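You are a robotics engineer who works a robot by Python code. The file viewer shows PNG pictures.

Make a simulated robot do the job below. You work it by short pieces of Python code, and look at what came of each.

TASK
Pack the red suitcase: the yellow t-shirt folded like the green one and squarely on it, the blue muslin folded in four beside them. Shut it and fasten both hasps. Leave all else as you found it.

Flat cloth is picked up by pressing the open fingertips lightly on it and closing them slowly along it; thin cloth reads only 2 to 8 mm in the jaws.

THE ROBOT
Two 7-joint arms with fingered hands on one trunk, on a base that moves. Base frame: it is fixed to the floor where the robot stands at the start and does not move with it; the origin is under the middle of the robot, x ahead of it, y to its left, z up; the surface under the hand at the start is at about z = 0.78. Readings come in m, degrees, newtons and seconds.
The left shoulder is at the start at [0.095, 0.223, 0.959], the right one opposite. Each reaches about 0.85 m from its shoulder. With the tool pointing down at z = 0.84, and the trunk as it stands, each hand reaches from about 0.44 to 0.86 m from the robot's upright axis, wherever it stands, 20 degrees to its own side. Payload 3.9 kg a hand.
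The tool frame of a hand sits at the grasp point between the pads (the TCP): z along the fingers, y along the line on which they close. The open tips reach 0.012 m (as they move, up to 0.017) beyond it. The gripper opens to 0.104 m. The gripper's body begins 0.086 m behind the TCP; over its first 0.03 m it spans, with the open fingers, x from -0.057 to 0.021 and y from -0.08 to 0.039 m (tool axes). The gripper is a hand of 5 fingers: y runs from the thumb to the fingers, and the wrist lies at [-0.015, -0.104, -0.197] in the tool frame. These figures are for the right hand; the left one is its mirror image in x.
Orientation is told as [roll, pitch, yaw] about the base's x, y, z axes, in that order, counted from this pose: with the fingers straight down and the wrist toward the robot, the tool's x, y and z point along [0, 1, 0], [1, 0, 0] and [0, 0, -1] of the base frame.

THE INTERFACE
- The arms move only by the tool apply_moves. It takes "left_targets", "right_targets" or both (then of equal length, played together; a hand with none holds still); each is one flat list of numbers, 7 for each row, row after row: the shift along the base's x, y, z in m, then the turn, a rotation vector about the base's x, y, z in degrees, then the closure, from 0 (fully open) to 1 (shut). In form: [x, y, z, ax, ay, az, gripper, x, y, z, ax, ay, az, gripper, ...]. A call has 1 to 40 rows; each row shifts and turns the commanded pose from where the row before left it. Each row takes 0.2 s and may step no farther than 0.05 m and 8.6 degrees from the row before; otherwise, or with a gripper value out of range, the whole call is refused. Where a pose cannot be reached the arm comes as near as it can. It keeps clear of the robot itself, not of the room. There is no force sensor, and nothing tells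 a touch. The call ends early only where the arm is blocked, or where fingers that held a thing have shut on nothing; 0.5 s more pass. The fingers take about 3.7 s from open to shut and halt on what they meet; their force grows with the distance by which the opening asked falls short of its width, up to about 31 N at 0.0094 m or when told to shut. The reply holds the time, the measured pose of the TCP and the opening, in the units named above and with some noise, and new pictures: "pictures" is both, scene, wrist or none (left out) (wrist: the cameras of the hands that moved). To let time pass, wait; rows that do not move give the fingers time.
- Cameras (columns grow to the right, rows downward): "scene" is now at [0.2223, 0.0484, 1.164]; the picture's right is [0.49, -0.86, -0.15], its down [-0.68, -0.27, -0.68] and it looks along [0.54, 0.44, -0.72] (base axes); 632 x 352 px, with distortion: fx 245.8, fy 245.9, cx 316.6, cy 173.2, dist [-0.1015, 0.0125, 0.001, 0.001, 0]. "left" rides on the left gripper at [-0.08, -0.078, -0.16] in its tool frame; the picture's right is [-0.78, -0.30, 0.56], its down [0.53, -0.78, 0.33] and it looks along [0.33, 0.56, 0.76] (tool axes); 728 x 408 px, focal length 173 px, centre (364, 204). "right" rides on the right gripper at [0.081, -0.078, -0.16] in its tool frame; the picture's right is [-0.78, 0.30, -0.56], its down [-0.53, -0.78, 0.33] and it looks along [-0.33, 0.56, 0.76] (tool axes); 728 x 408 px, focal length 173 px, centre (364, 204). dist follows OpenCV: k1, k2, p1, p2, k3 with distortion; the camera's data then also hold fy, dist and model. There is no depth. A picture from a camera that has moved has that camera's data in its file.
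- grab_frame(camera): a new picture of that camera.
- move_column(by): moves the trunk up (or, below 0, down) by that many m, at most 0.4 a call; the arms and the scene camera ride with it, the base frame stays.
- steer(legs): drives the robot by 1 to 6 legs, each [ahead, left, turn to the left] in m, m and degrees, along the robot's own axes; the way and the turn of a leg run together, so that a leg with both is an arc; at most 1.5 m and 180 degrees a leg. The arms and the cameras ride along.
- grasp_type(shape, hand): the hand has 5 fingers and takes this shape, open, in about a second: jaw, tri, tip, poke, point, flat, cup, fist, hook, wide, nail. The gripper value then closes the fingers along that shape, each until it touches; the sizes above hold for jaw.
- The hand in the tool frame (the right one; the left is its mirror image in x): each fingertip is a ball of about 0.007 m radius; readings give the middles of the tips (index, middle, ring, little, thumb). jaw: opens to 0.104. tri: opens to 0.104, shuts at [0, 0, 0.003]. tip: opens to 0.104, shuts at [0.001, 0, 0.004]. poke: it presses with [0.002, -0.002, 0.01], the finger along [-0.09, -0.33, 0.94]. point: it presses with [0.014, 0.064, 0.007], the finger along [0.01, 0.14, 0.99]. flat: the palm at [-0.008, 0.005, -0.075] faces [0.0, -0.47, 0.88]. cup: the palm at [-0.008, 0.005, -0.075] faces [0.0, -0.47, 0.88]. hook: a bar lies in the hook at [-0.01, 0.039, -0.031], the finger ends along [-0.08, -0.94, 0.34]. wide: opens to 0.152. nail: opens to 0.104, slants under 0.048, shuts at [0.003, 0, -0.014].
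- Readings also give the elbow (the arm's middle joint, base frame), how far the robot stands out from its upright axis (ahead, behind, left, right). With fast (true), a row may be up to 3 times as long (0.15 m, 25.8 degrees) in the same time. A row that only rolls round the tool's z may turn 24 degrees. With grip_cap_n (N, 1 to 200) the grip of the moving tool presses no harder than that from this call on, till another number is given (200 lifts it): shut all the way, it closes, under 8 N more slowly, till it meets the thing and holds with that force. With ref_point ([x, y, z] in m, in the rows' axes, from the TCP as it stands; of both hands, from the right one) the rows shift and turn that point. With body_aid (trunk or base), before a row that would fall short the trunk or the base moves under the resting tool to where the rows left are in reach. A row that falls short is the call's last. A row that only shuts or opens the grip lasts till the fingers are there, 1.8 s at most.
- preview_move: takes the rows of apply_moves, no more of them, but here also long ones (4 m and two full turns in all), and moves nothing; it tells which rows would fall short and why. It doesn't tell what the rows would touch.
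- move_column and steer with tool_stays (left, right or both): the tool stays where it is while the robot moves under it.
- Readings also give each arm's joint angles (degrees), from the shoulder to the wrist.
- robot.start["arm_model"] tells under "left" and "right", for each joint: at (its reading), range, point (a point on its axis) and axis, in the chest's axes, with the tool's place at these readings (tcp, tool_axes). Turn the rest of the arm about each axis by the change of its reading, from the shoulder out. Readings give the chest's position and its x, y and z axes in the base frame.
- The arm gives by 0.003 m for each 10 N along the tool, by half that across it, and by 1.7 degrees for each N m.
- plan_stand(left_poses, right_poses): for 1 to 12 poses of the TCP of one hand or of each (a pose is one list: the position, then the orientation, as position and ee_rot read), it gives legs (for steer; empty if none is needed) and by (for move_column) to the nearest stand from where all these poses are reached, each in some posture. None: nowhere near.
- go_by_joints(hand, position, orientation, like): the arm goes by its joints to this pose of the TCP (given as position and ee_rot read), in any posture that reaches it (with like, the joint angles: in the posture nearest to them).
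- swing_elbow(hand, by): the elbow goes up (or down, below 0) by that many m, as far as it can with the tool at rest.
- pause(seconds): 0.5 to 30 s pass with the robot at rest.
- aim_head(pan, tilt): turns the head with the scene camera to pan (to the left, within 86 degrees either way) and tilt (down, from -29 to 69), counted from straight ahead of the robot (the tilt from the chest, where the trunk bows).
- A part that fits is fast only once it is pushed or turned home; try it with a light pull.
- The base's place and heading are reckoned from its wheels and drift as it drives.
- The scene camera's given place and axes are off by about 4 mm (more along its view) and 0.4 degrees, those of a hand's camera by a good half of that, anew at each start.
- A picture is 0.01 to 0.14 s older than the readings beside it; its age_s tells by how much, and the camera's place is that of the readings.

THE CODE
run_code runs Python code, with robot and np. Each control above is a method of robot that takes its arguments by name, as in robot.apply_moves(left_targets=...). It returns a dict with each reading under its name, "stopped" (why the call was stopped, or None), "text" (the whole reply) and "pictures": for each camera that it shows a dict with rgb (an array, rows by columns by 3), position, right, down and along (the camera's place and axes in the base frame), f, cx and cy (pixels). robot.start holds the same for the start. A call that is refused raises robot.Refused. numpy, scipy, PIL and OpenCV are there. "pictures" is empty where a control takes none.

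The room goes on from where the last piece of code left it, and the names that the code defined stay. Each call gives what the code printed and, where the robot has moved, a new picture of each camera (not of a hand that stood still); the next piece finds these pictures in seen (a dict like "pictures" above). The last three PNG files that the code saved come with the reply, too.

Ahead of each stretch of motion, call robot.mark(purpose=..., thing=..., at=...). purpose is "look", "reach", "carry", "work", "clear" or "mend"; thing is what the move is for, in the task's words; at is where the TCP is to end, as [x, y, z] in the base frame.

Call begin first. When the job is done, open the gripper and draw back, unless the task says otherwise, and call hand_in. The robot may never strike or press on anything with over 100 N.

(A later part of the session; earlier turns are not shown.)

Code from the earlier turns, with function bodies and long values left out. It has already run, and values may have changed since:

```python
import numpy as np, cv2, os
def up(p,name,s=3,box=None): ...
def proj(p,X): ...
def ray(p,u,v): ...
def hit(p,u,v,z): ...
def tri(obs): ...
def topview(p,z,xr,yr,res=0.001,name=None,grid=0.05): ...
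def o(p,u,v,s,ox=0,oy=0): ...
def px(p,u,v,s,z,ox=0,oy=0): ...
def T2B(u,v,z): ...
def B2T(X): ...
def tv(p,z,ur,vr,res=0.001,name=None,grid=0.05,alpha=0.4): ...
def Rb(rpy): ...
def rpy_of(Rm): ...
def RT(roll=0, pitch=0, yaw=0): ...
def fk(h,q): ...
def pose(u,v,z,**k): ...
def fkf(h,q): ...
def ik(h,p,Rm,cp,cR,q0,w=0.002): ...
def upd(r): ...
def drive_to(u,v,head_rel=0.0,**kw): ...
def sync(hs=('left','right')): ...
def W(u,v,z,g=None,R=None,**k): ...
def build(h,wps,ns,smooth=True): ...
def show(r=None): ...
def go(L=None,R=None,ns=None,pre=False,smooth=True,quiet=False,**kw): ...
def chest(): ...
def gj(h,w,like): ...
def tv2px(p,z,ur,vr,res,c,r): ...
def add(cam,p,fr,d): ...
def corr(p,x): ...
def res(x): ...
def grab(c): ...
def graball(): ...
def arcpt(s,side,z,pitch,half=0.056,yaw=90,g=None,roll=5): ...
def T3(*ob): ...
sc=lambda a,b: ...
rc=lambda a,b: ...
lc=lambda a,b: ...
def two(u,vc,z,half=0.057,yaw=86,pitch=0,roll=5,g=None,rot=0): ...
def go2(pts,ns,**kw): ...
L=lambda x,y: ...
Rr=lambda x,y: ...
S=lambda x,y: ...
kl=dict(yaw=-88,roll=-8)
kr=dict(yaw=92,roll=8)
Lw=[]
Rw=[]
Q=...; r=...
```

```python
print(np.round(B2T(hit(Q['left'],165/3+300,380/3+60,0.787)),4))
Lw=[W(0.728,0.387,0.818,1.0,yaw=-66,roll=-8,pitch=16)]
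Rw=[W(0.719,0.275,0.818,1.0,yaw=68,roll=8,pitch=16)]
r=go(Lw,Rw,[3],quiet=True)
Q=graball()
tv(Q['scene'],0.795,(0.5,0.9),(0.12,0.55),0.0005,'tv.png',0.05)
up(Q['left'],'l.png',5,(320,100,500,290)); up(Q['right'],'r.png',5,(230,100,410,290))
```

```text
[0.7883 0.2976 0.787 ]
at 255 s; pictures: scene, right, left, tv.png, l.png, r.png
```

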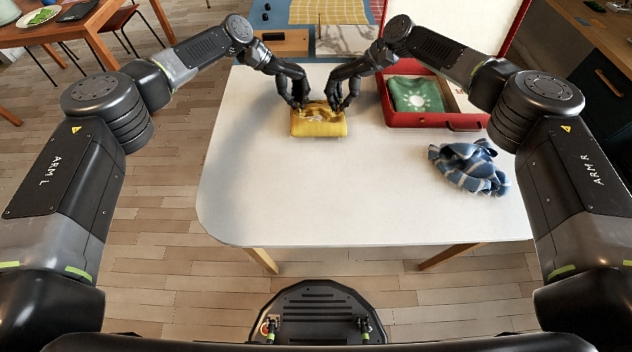

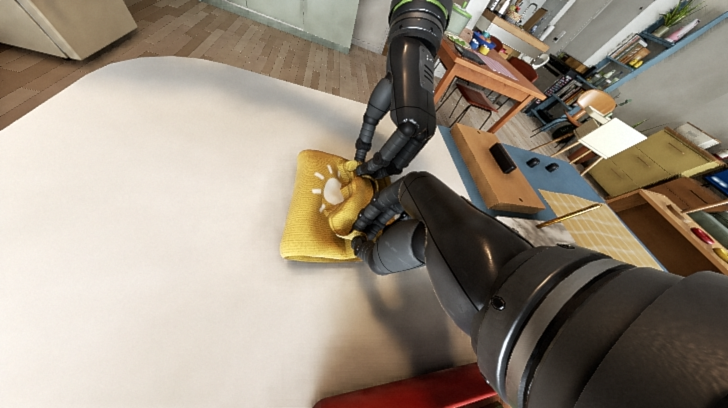

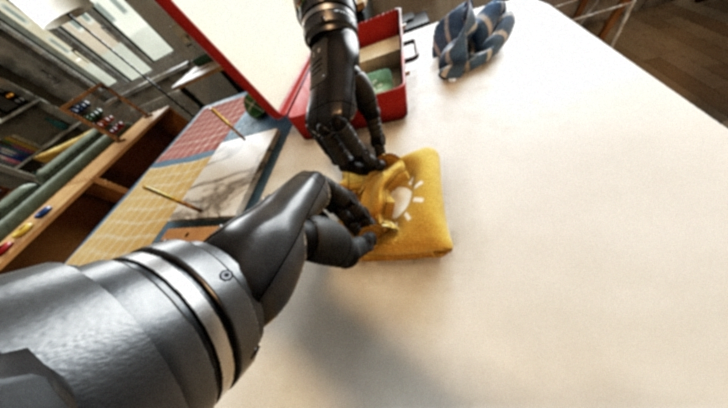

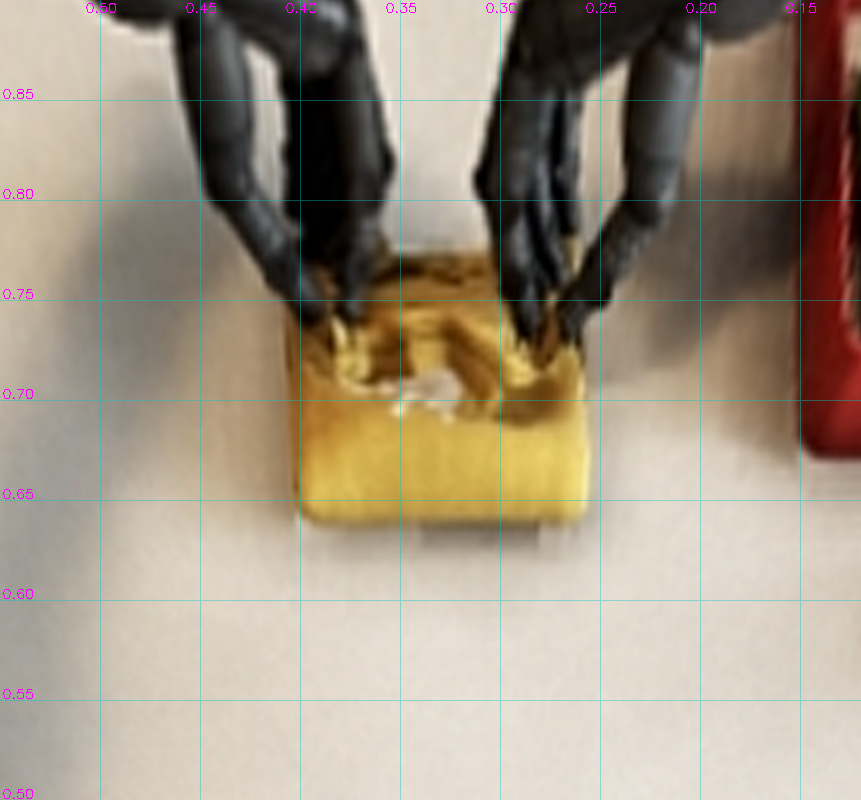

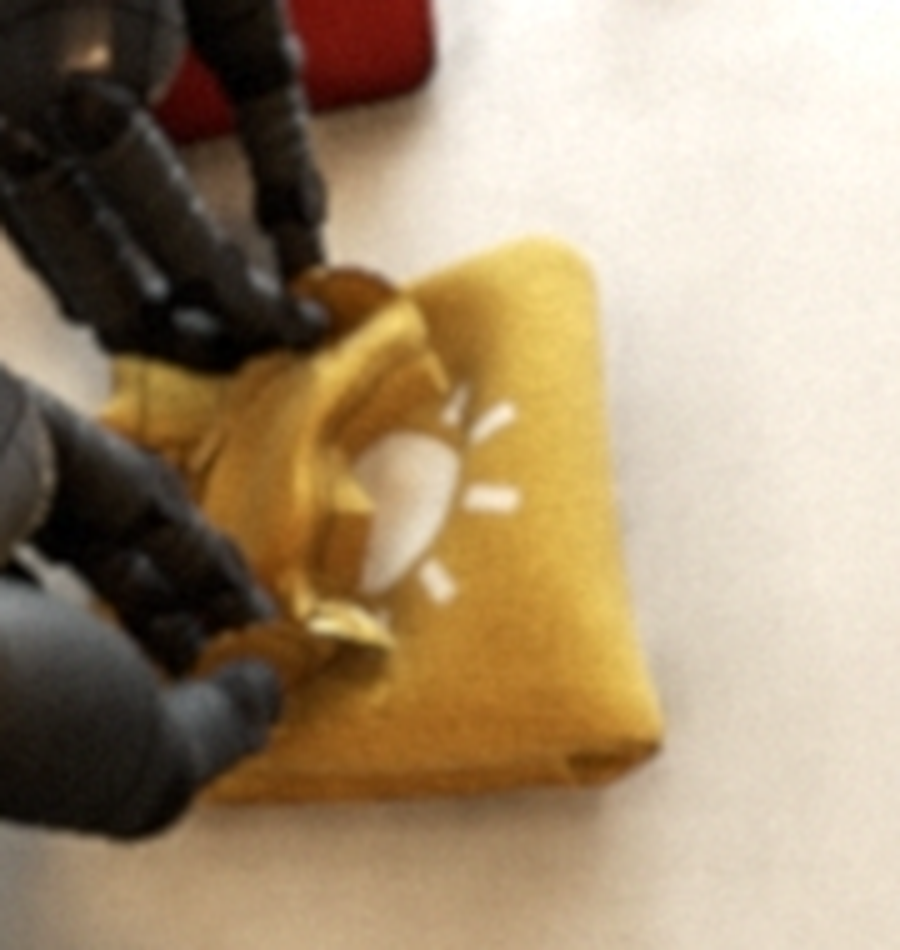

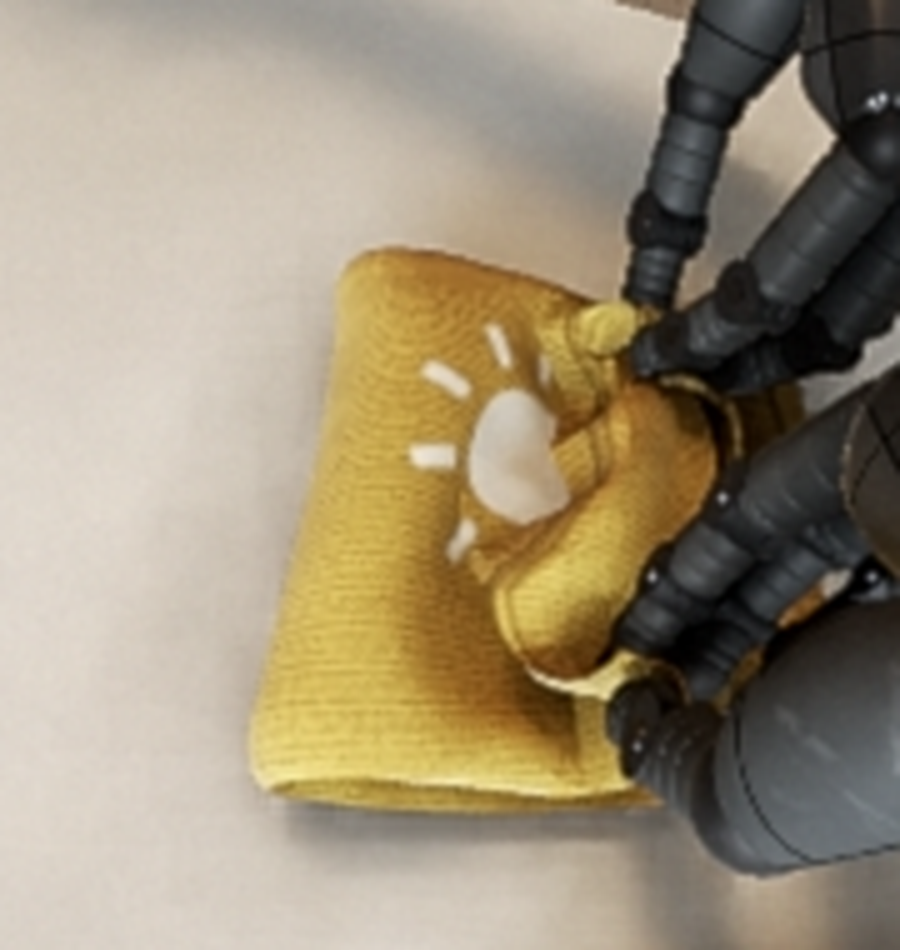

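```python
Lw=[W(0.752,0.387,0.817,1.0,yaw=-66,roll=-8,pitch=14),W(0.755,0.389,0.819,0.78,yaw=-66,roll=-8,pitch=14),W(0.755,0.392,0.865,0.78,yaw=-68,roll=-6,pitch=8),W(0.70,0.39,0.86,0.8,yaw=-76,roll=-5,pitch=0)]
Rw=[W(0.743,0.275,0.817,1.0,yaw=68,roll=8,pitch=14),W(0.746,0.273,0.819,0.78,yaw=68,roll=8,pitch=14),W(0.746,0.270,0.865,0.78,yaw=70,roll=6,pitch=8),W(0.70,0.272,0.86,0.8,yaw=76,roll=5,pitch=0)]
robot.mark(purpose="work",thing="yellow t-shirt (brush the collar out)",at=list(T2B(0.70,0.272,0.86)))
r=go(Lw,Rw,[2,4,3,3],quiet=True)
Q=graball()
up(Q['scene'],'s.png',8,(270,75,370,150))
up(Q['left'],'l.png',5,(300,110,480,300)); up(Q['right'],'r.png',5,(250,110,430,300))
```

```text
at 259 s; pictures: scene, right, left, s.png, l.png, r.png
```

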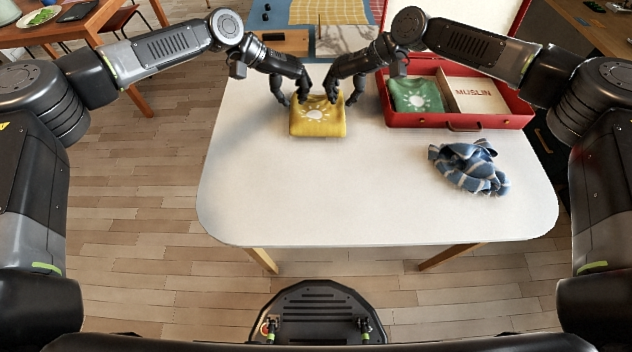

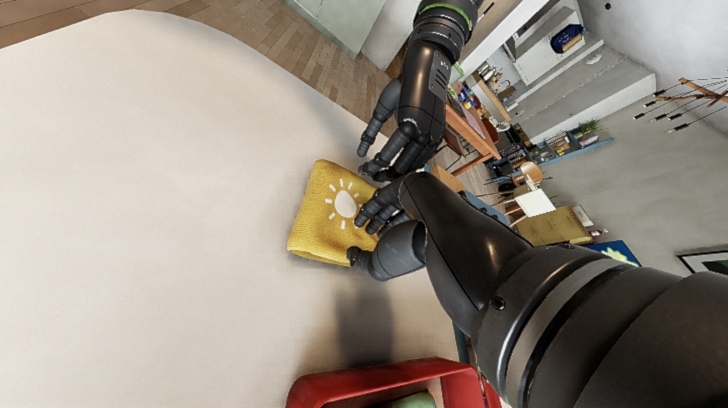

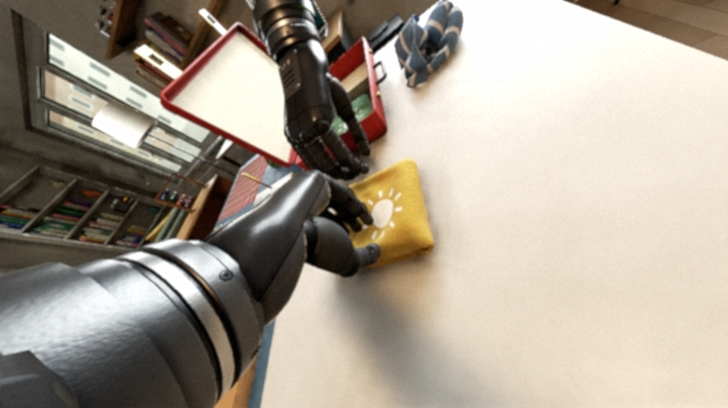

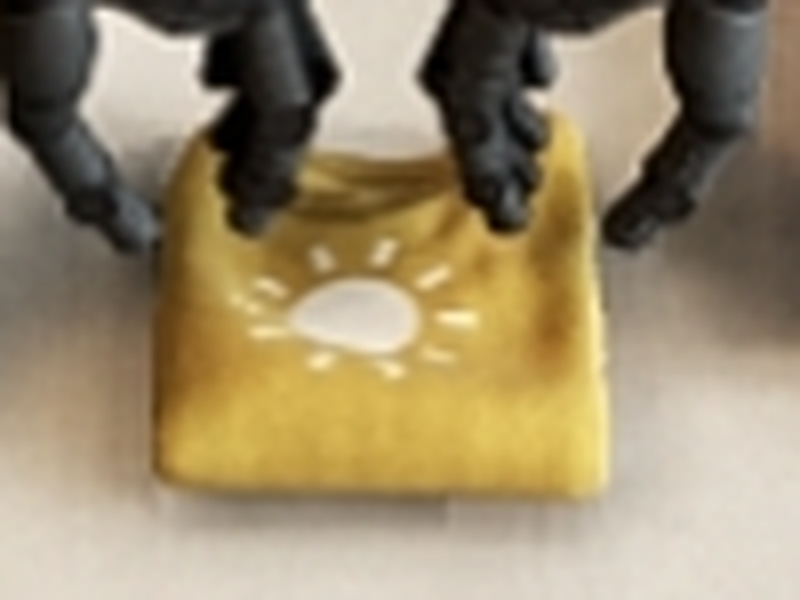

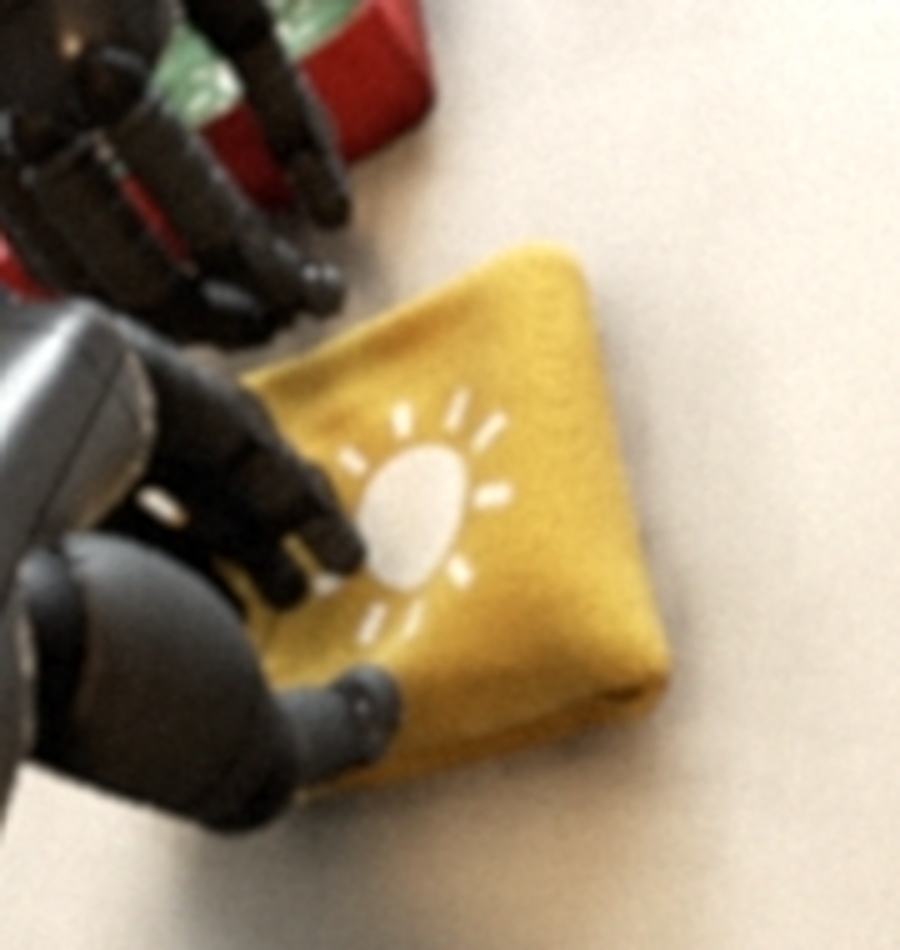

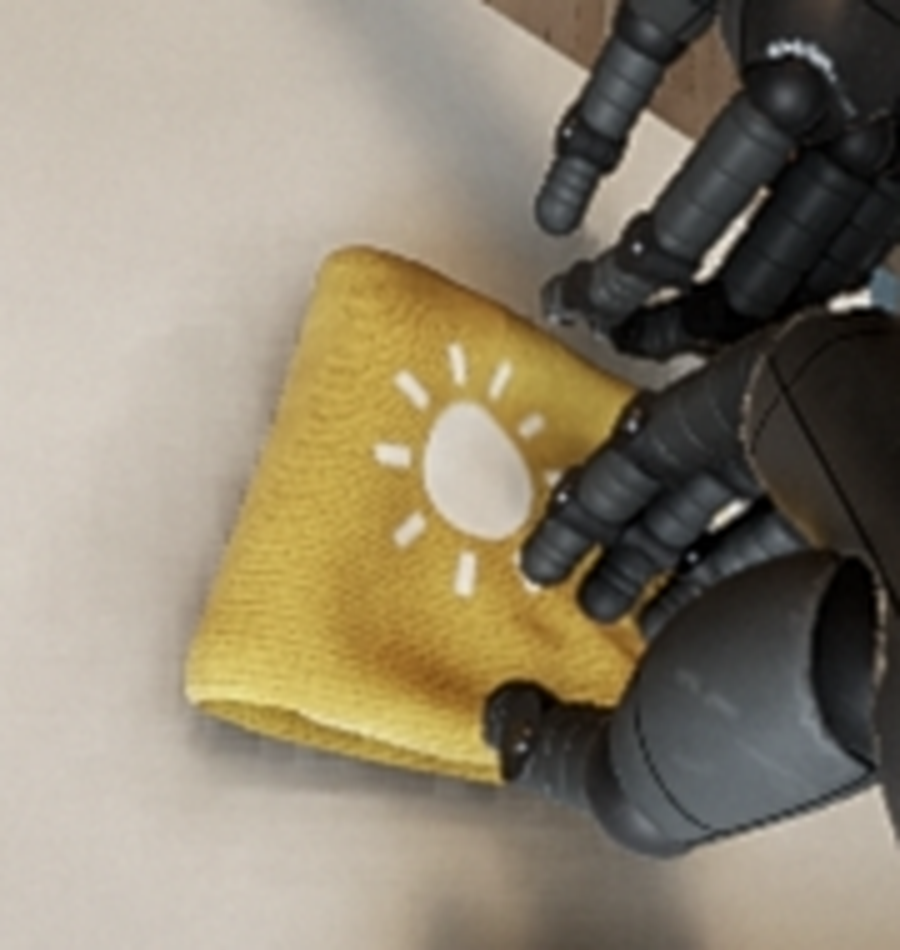

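```python
robot.mark(purpose="reach",thing="folded yellow t-shirt",at=list(T2B(0.755,0.275,0.795)))
r=drive_to(0.19,0.17,tool_stays='both')
sync(); show()
Q=graball()
up(Q['scene'],'s.png',2)
tv(Q['scene'],0.795,(0.55,0.95),(-0.1,0.5),0.0005,'tv.png',0.05)
```

```text
leg [ 0.0781385  -0.16372466] -0.2000000000000003
l pos [0.7001 0.392  0.8599] err [0. 0. 0.] rot err 0.0 gap 0.0215 g 0.80 elbow [0.43 0.66 1.1 ] q [100, 58, -101, 91, 127, -54, -56]
   tips [[0.6984, 0.3743, 0.8575], [0.7158, 0.3769, 0.8571], [0.7313, 0.3817, 0.8606], [0.6948, 0.4093, 0.8558]]
r pos [0.7011 0.2748 0.8603] err [0. 0. 0.] rot err 0.0 gap 0.0218 g 0.80 elbow [ 0.56 -0.11  1.13] q [106, 13, -111, 83, 115, -32, -18]
   tips [[0.6995, 0.2939, 0.8578], [0.716, 0.2889, 0.8578], [0.7325, 0.2853, 0.8612], [0.696, 0.2566, 0.8558]]
at 263 s; pictures: scene, s.png, tv.png
```

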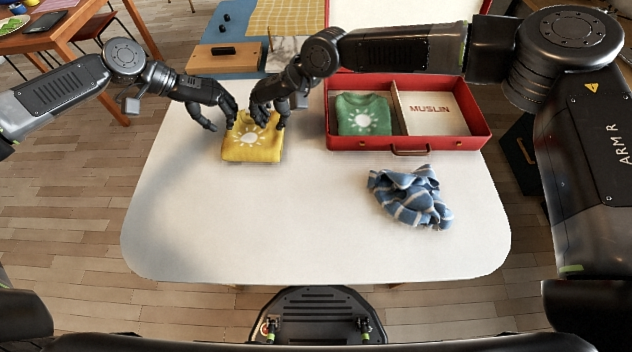

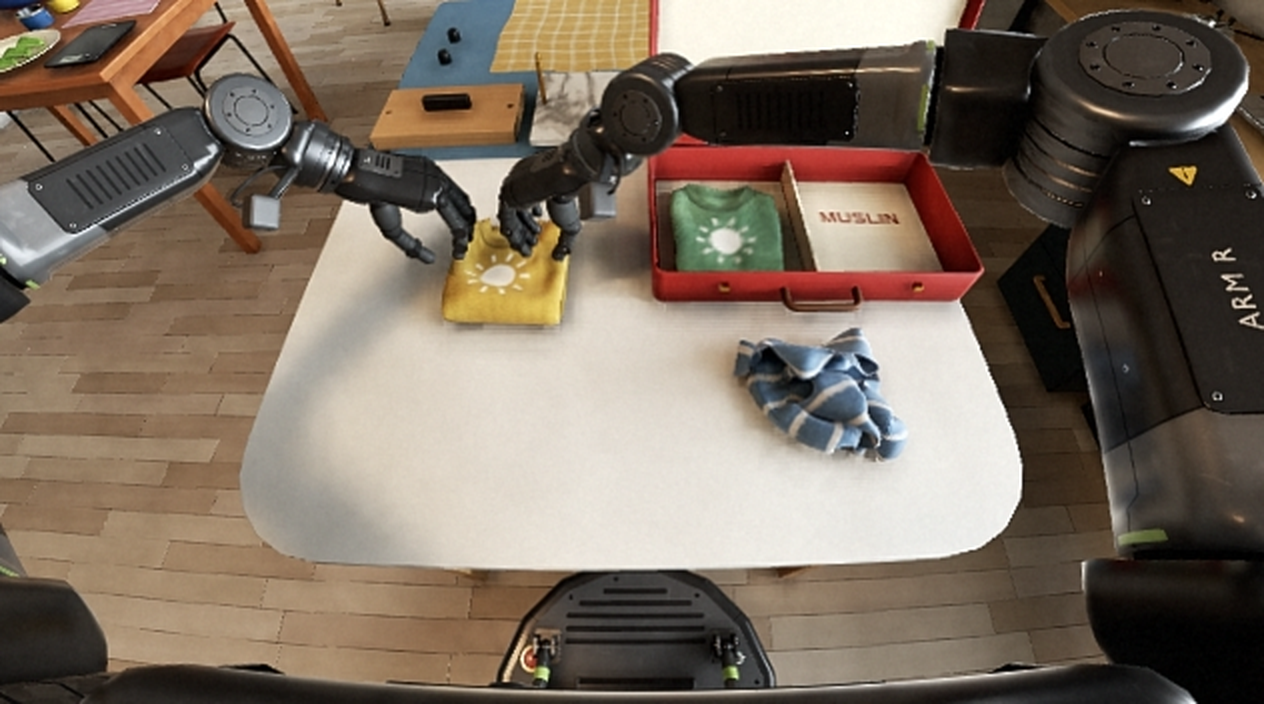

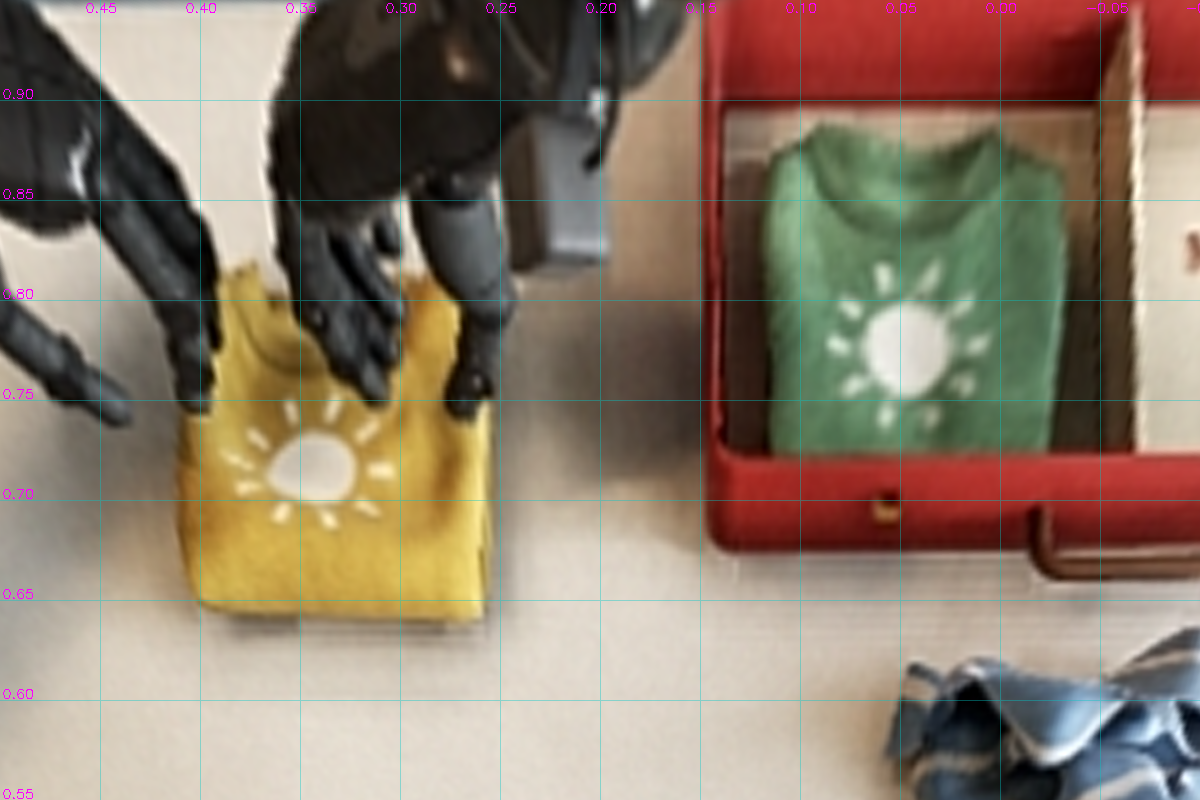

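```python
kl=dict(yaw=-86,roll=-13); kr=dict(yaw=88,roll=13)
Lw=[W(0.755,0.398,0.845,0.62,**kl)]
Rw=[W(0.755,0.269,0.845,0.62,**kr)]
r=go(Lw,Rw,[5],pre=True)
if 'every row' in r['text']:
    r=go(Lw,Rw,[5])
    Q=graball()
    up(Q['left'],'l.png',5,(320,110,530,320)); up(Q['right'],'r.png',5,(200,110,410,320))
    up(Q['scene'],'s.png',8,(200,90,310,175))
```

```text
left rows 5 max step 0.011 m 2.6 deg
right rows 5 max step 0.011 m 2.9 deg
every row is in reach
left fingertips at the last pose, as now bent (base frame): [[0.602, 0.587, 0.845], [0.618, 0.593, 0.845], [0.633, 0.6, 0.849], [0.647, 0.606, 0.861], [0.594, 0.621, 0.838]]
right fingertips at the last pose, as now bent (base frame): [[0.629, 0.499, 0.845], [0.646, 0.502, 0.845], [0.662, 0.507, 0.849], [0.677, 0.51, 0.861], [0.644, 0.465, 0.838]]
t 265.1
l pos [0.7549 0.3974 0.8449] err [-0.1 -0.6 -0.1] rot err 0.3 gap 0.0395 g 0.62 elbow [0.47 0.62 1.06] q [90, 47, -92, 66, 139, -68, -81]
   tips [[0.7501, 0.3698, 0.8471], [0.7678, 0.372, 0.8462], [0.7841, 0.3725, 0.85], [0.7531, 0.4232, 0.8354]]
r pos [0.7553 0.2673 0.8448] err [ 0.3 -1.7 -0.2] rot err 0.1 gap 0.0391 g 0.62 elbow [ 0.56 -0.1   1.05] q [90, 11, -92, 62, 126, -48, -55]
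   tips [[0.7497, 0.2945, 0.8473], [0.7675, 0.2933, 0.8464], [0.784, 0.2932, 0.8508], [0.7536, 0.2399, 0.8353]]
at 265 s; pictures: scene, right, left, l.png, r.png, s.png
```

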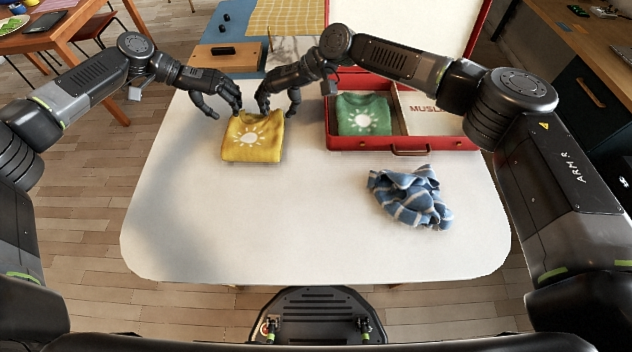

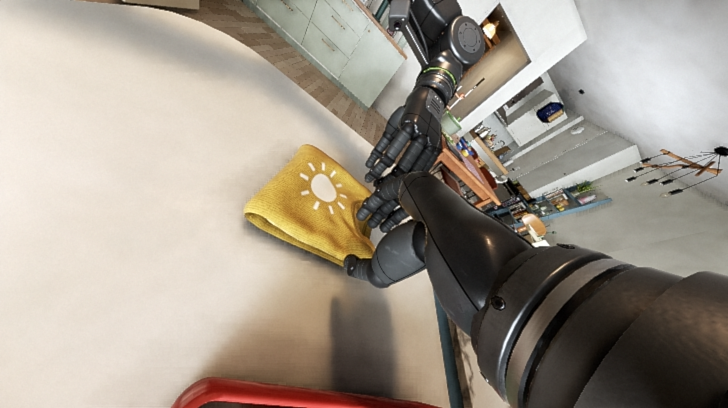

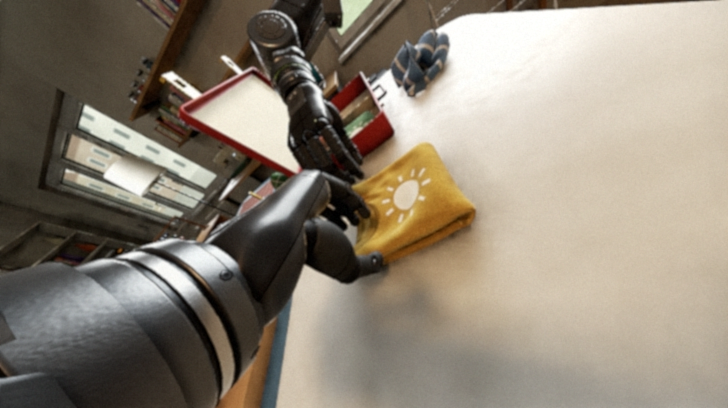

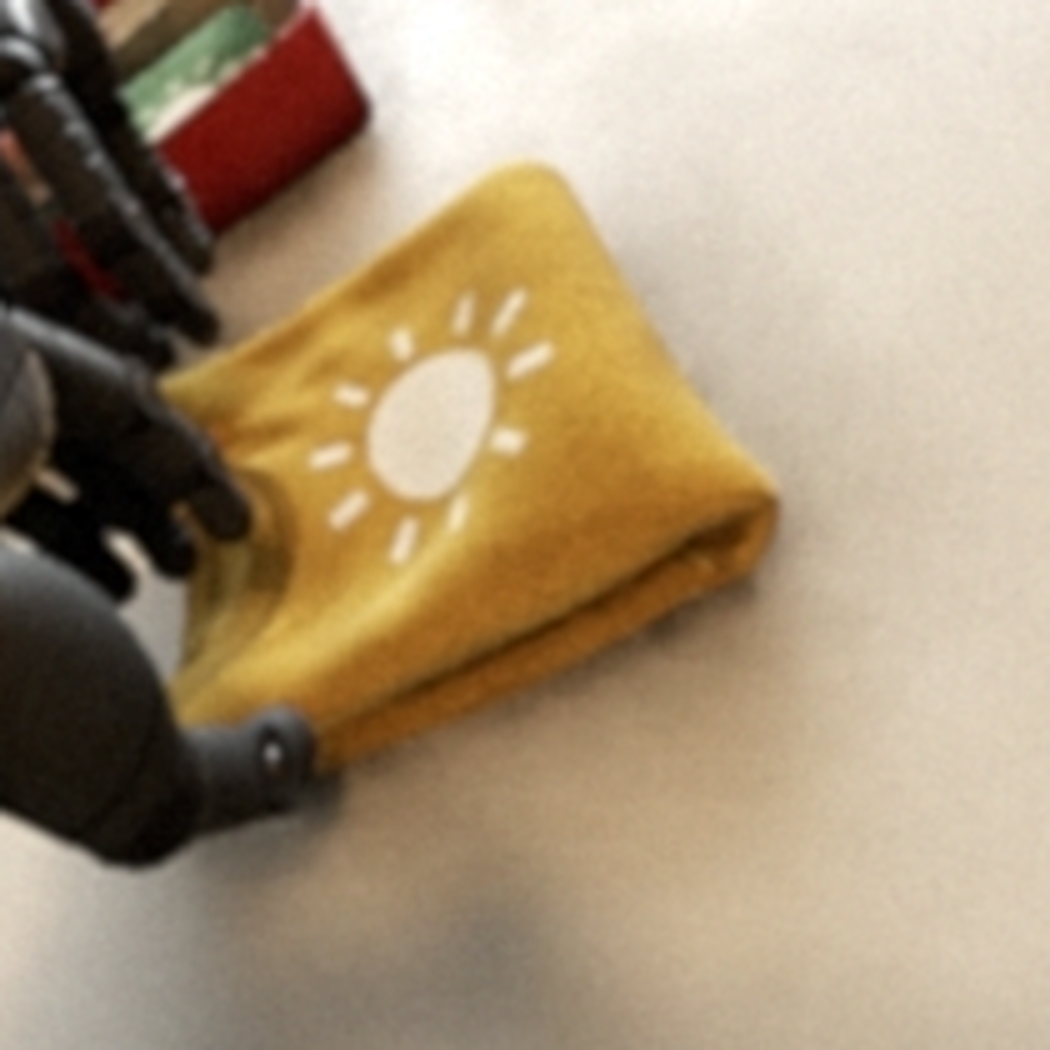

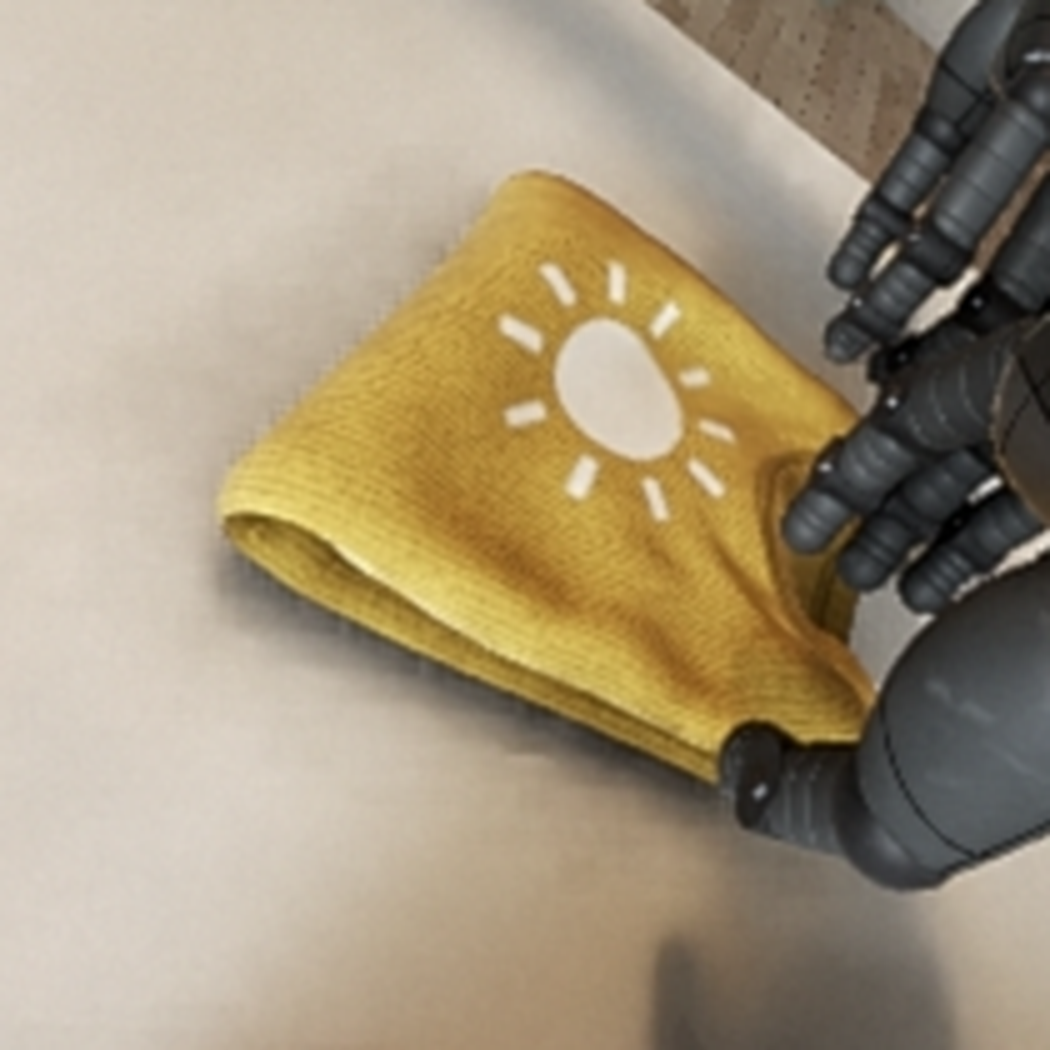

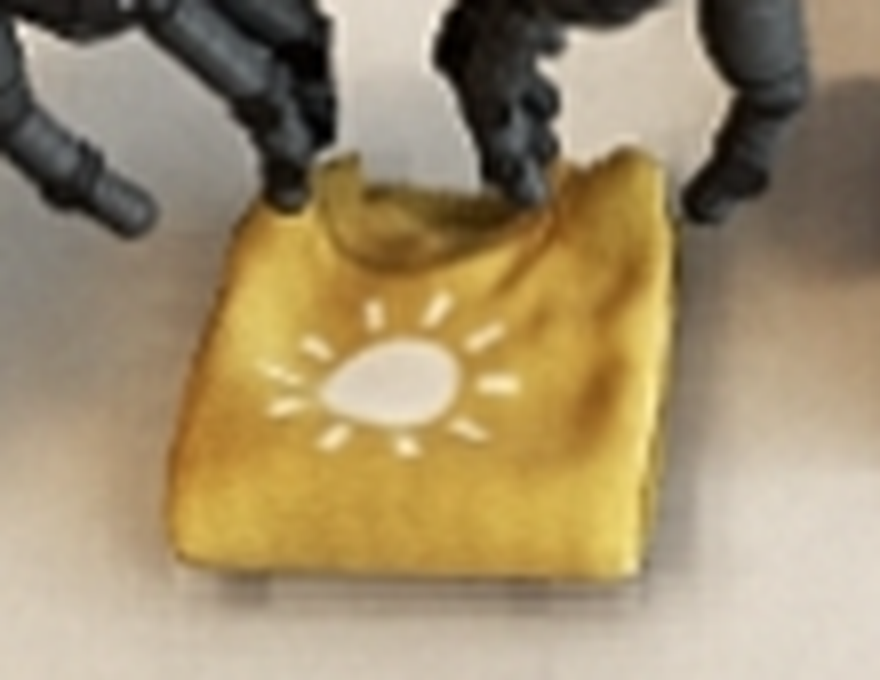

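```python
L=lambda x,y:o(Q['left'],x,y,5,320,110)
Rr=lambda x,y:o(Q['right'],x,y,5,200,110)
S=lambda x,y:o(Q['scene'],x,y,8,200,90)
for n,s,l,r_ in [('tl',(373,315),(330,457),(694,377)),('tr',(438,308),(351,395),(717,430)),('ru',(485,335),(402,343),(707,477)),('r',(498,385),(465,312),(656,498)),('rd',(468,430),(510,310),(582,477)),('b',(405,445),(530,358),(525,413)),('bl',(335,437),(508,440),(520,332)),('l',(285,407),(458,510),(558,284)),('lu',(278,370),(404,540),(617,283)),('ul',(316,348),(348,510),(664,318))]:
    print(n,T3(S(*s),L(*l),Rr(*r_)))
for pt in [(330,772),(420,738),(600,648),(750,575)]:
    print('L',pt,np.round(B2T(hit(Q['left'],pt[0]/5+320,pt[1]/5+110,0.785)),4))
for pt in [(715,782),(620,738),(450,665),(300,592)]:
    print('R',pt,np.round(B2T(hit(Q['right'],pt[0]/5+200,pt[1]/5+110,0.785)),4))
QY=Q
```

```text
tl (array([0.725, 0.347, 0.821]), [1.4, 5.2, 3.5])
tr (array([0.725, 0.327, 0.823]), [1.4, 3.0, 4.7])
ru (array([0.717, 0.312, 0.819]), [1.4, 9.7, 12.3])
r (array([0.704, 0.306, 0.811]), [1.1, 13.2, 16.4])
rd (array([0.69 , 0.312, 0.804]), [0.9, 11.3, 13.2])
b (array([0.683, 0.33 , 0.8  ]), [2.1, 4.8, 4.7])
bl (array([0.684, 0.353, 0.802]), [1.8, 5.5, 7.5])
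l (array([0.693, 0.371, 0.809]), [0.8, 12.8, 11.8])
lu (array([0.706, 0.376, 0.814]), [0.9, 13.3, 10.6])
ul (array([0.717, 0.366, 0.819]), [2.4, 11.8, 7.3])
L (330, 772) [0.7691 0.4113 0.785 ]
L (420, 738) [0.7426 0.4119 0.785 ]
L (600, 648) [0.6942 0.4081 0.785 ]
L (750, 575) [0.6591 0.4057 0.785 ]
R (715, 782) [0.7752 0.2588 0.785 ]
R (620, 738) [0.7464 0.259  0.785 ]
R (450, 665) [0.7015 0.258  0.785 ]
R (300, 592) [0.6664 0.259  0.785 ]
at 265 s; pictures: none, as the robot has not moved
```

```python
Ss=[(373,315),(438,308),(485,335),(498,385),(468,430),(405,445),(335,437),(285,407),(278,370),(316,348)]
Ls=[(330,457),(351,395),(402,343),(465,312),(510,310),(530,358),(508,440),(458,510),(404,540),(348,510)]
Rs=[(694,377),(717,430),(707,477),(656,498),(582,477),(525,413),(520,332),(558,284),(617,283),(664,318)]
for s in Ss:
    best=min(((sum(T3(S(*s),L(*l),Rr(*r_))[1]),T3(S(*s),L(*l),Rr(*r_))[0]) for l in Ls for r_ in Rs),key=lambda t:t[0])
    print(s,best)
```

```text
(373, 315) (1.4, array([0.737, 0.352, 0.805]))
(438, 308) (1.2, array([0.738, 0.331, 0.806]))
(485, 335) (1.1, array([0.726, 0.313, 0.807]))
(498, 385) (1.5, array([0.705, 0.306, 0.808]))
(468, 430) (1.6, array([0.685, 0.312, 0.811]))
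(405, 445) (1.5, array([0.674, 0.329, 0.818]))
(335, 437) (1.6, array([0.676, 0.35 , 0.821]))
(285, 407) (1.6, array([0.689, 0.368, 0.818]))
(278, 370) (0.7, array([0.707, 0.375, 0.812]))
(316, 348) (1.5, array([0.725, 0.369, 0.803]))
at 265 s; pictures: none, as the robot has not moved
```

```python
L1=[W(0.757,0.398,0.7995,0.62,**kl)]; R1=[W(0.757,0.2755,0.7995,0.62,**kr)]
L2=[W(0.757,0.3865,0.7965,0.82,**kl),W(0.757,0.3845,0.7955,1.0,**kl),W(0.757,0.3845,0.7955,1.0,**kl)]
R2=[W(0.757,0.287,0.7965,0.82,**kr),W(0.757,0.289,0.7955,1.0,**kr),W(0.757,0.289,0.7955,1.0,**kr)]
r=go(L1+L2,R1+R2,[3,6,3,2],pre=True)
if 'every row' in r['text']:
    r=go(L1,R1,[4])
    r=go(L2,R2,[6,3,2],grip_cap_n=10)
    robot.mark(purpose="carry",thing="folded yellow t-shirt",at=list(T2B(0.82,0.0,0.825)))
    r=go([W(0.752,0.3855,0.84,1.0,**kl)],[W(0.752,0.288,0.84,1.0,**kr)],[4])
    Q=graball()
    up(Q['left'],'l.png',5,(320,110,530,320)); up(Q['right'],'r.png',5,(200,110,410,320))
    up(Q['scene'],'s.png',8,(200,90,310,175))
```

```text
left rows 14 max step 0.020 m 0.0 deg
right rows 14 max step 0.021 m 0.0 deg
every row is in reach
left fingertips at the last pose, as now bent (base frame): [[0.611, 0.566, 0.798], [0.627, 0.573, 0.797], [0.642, 0.579, 0.801], [0.655, 0.585, 0.813], [0.597, 0.618, 0.786]]
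right fingertips at the last pose, as now bent (base frame): [[0.623, 0.527, 0.798], [0.639, 0.53, 0.797], [0.655, 0.536, 0.802], [0.67, 0.538, 0.813], [0.643, 0.476, 0.786]]
t 266.3
l pos [0.7573 0.3978 0.7995] err [ 0.3 -0.2  0. ] rot err 0.3 gap 0.0396 g 0.62 elbow [0.48 0.61 1.04] q [86, 45, -94, 62, 140, -66, -86]
   tips [[0.7525, 0.3702, 0.8018], [0.7701, 0.3724, 0.8009], [0.7865, 0.373, 0.8046], [0.7554, 0.4236, 0.7899]]
r pos [0.7573 0.2736 0.7989] err [ 0.3 -1.9 -0.6] rot err 0.1 gap 0.0393 g 0.62 elbow [ 0.56 -0.09  1.02] q [86, 9, -94, 57, 126, -46, -60]
   tips [[0.7516, 0.3008, 0.8014], [0.7694, 0.2996, 0.8005], [0.786, 0.2996, 0.8049], [0.7556, 0.2462, 0.7894]]
t 269.2
l pos [0.7572 0.3838 0.7967] err [ 0.2 -0.7  1.2] rot err 0.2 gap 0.0126 g 1.00 elbow [0.48 0.61 1.04] q [86, 44, -93, 63, 140, -64, -85]
   tips [[0.752, 0.3704, 0.7963], [0.7692, 0.3711, 0.7953], [0.7849, 0.3769, 0.7967], [0.7561, 0.389, 0.7942]]
r pos [0.7576 0.2873 0.7964] err [ 0.6 -1.7  0.9] rot err 0.1 gap 0.0111 g 1.00 elbow [ 0.56 -0.07  1.02] q [85, 6, -93, 54, 126, -46, -60]
   tips [[0.7526, 0.2998, 0.7961], [0.7692, 0.3, 0.7962], [0.7851, 0.2937, 0.7973], [0.7559, 0.2812, 0.7937]]
t 270.9
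l pos [0.7519 0.3854 0.8399] err [-0.1 -0.1 -0.1] rot err 0.3 gap 0.0075 g 1.00 elbow [0.47 0.62 1.06] q [91, 47, -94, 68, 139, -65, -80]
   tips [[0.7467, 0.3735, 0.8388], [0.7642, 0.3748, 0.8386], [0.7792, 0.3798, 0.8415], [0.7508, 0.3922, 0.8375]]
r pos [0.7527 0.2865 0.84  ] err [ 0.7 -1.5  0. ] rot err 0.1 gap 0.01 g 1.00 elbow [ 0.56 -0.08  1.05] q [90, 9, -93, 60, 125, -47, -54]
   tips [[0.7473, 0.298, 0.8383], [0.7634, 0.2969, 0.8389], [0.7815, 0.2925, 0.8418], [0.751, 0.2804, 0.8374]]
at 271 s; pictures: scene, right, left, l.png, r.png, s.png
```

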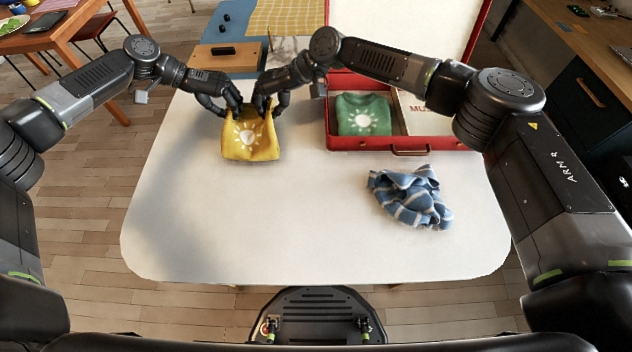

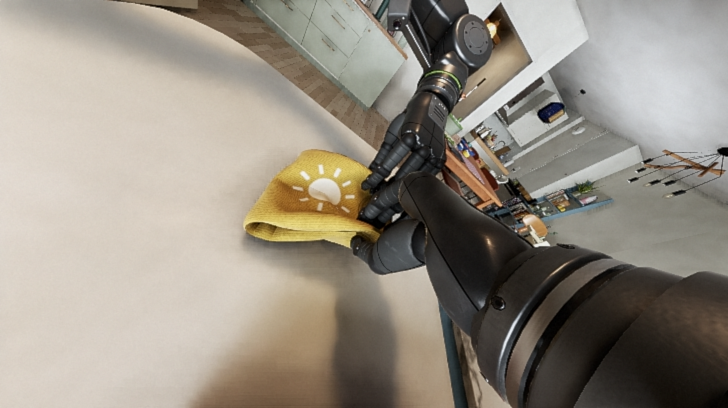

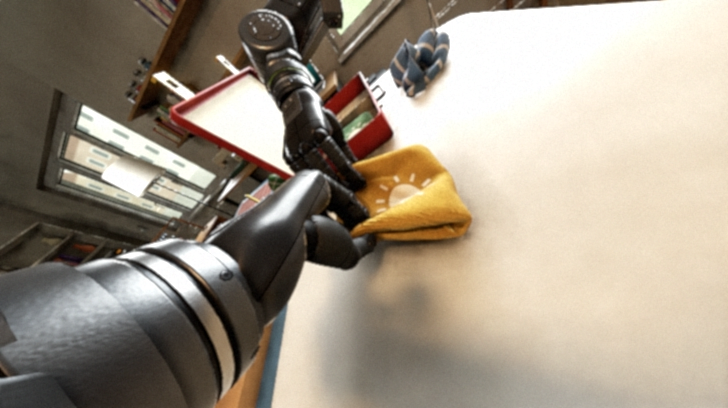

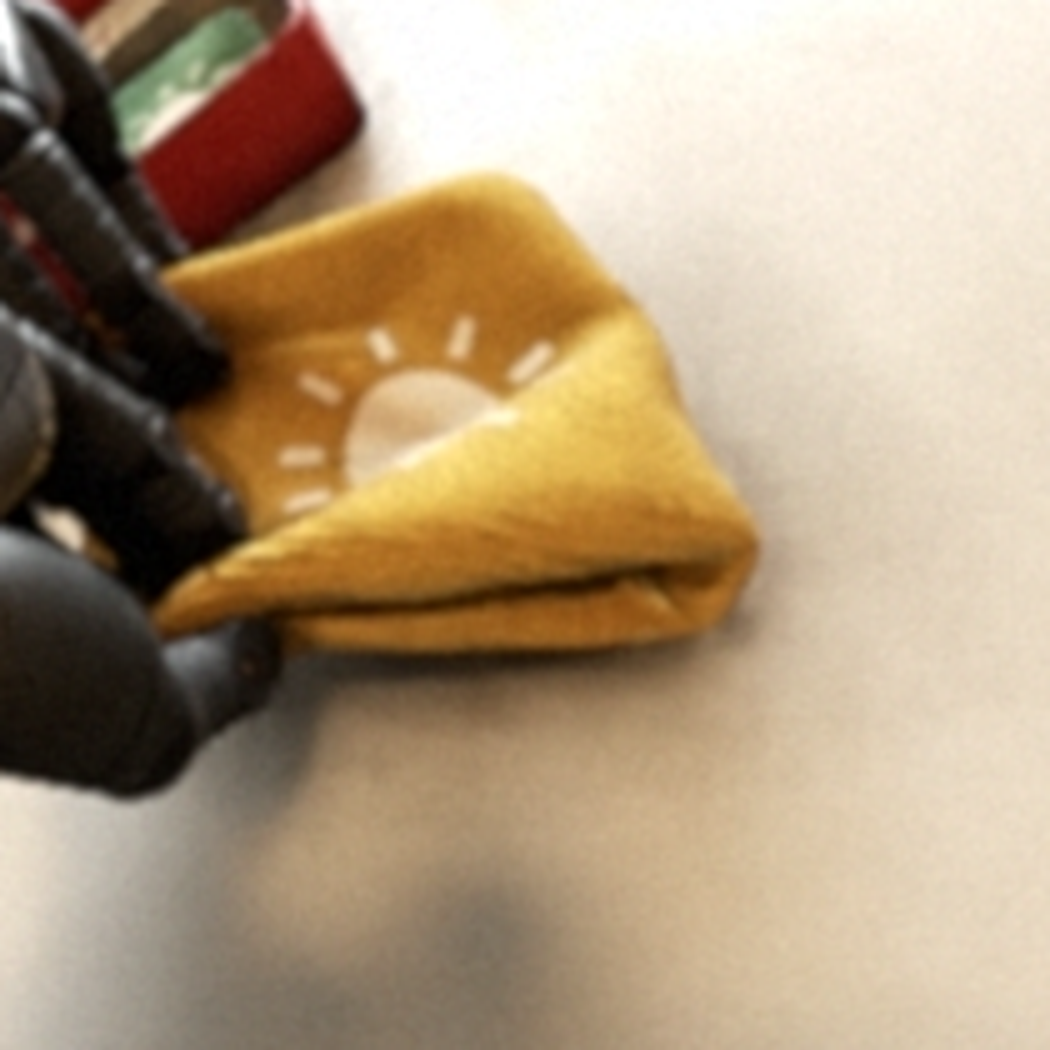

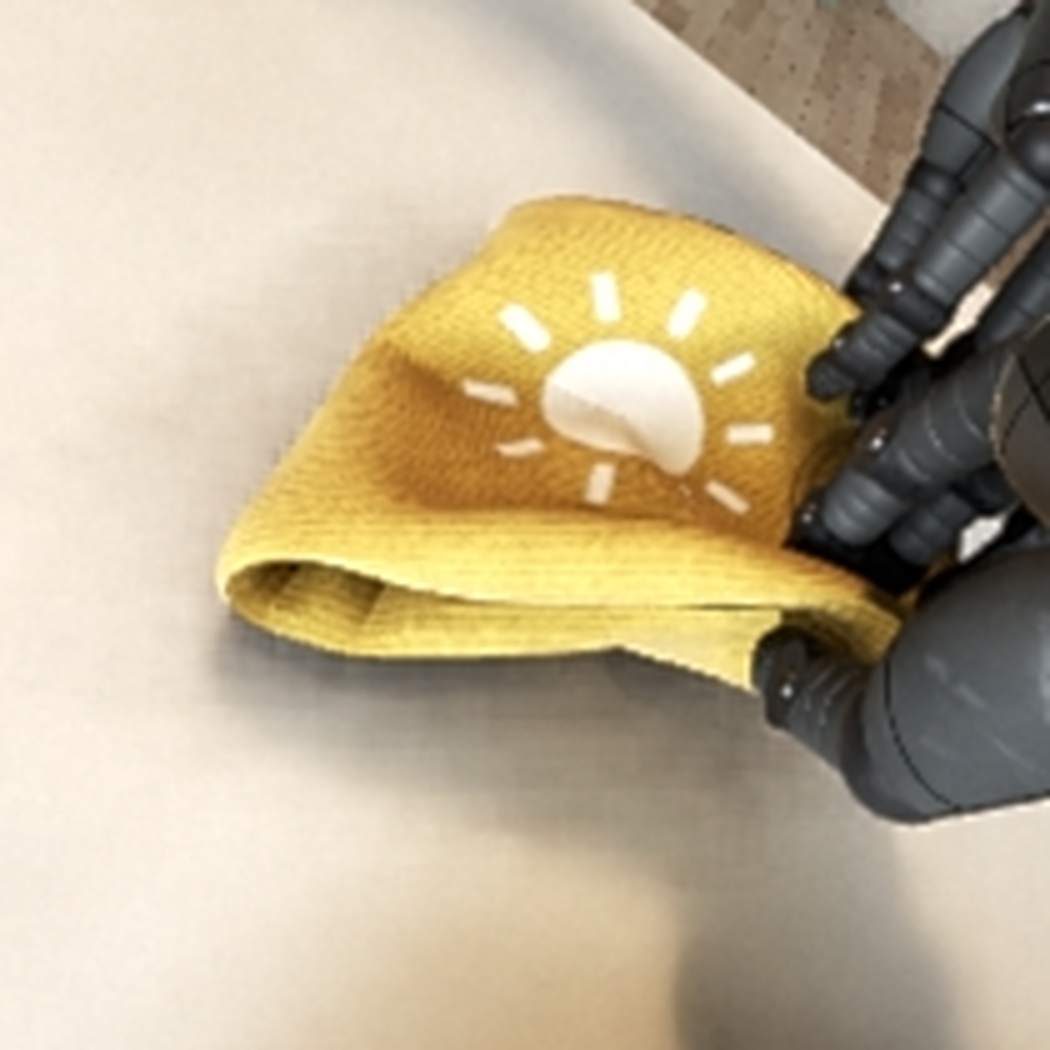

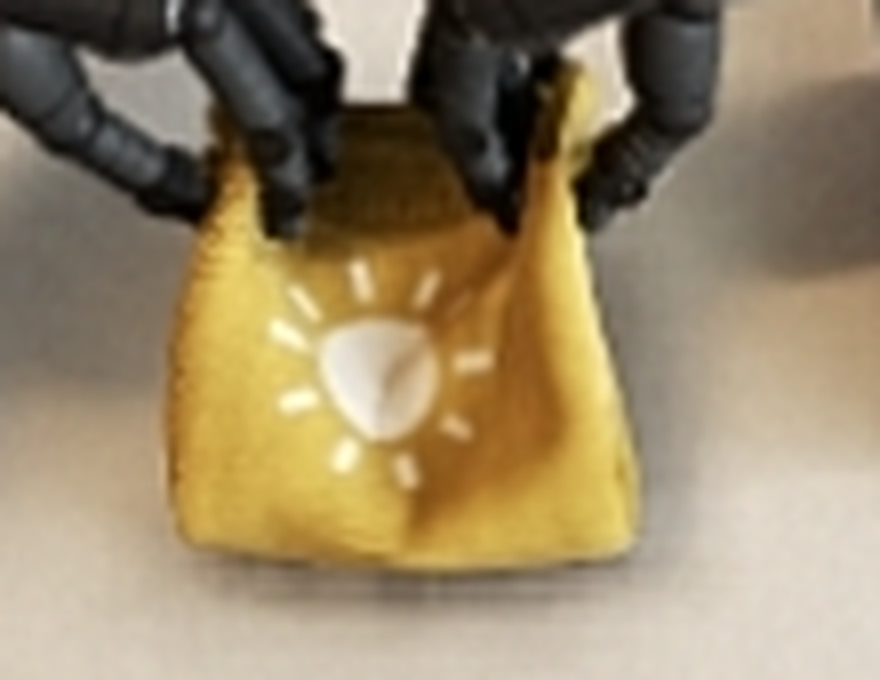

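```python
for P in [(0.75,0.41,0.785),(0.75,0.39,0.785),(0.72,0.405,0.785),(0.78,0.39,0.785),(0.74,0.39,0.825)]:
    x=proj(Q['left'],T2B(*P)); print('L',P,np.round((np.array(x).ravel()[:2]-[320,110])*5))
for P in [(0.75,0.26,0.785),(0.75,0.28,0.785),(0.72,0.265,0.785),(0.74,0.28,0.825)]:
    x=proj(Q['right'],T2B(*P)); print('R',P,np.round((np.array(x).ravel()[:2]-[200,110])*5))
import cv2
from PIL import Image
im=Q['left']['rgb'][200:280,330:440].astype(float)
im=(255*(im/255)**0.55).astype(np.uint8)
Image.fromarray(im).resize((1100,800),Image.BICUBIC).save('l.png')
```

```text
L (0.75, 0.41, 0.785) [384. 785.]
L (0.75, 0.39, 0.785) [366. 710.]
L (0.72, 0.405, 0.785) [490. 721.]
L (0.78, 0.39, 0.785) [271. 751.]
L (0.74, 0.39, 0.825) [318. 636.]
R (0.75, 0.26, 0.785) [629. 813.]
R (0.75, 0.28, 0.785) [652. 735.]
R (0.72, 0.265, 0.785) [521. 743.]
R (0.74, 0.28, 0.825) [702. 660.]
at 271 s; pictures: l.png
```

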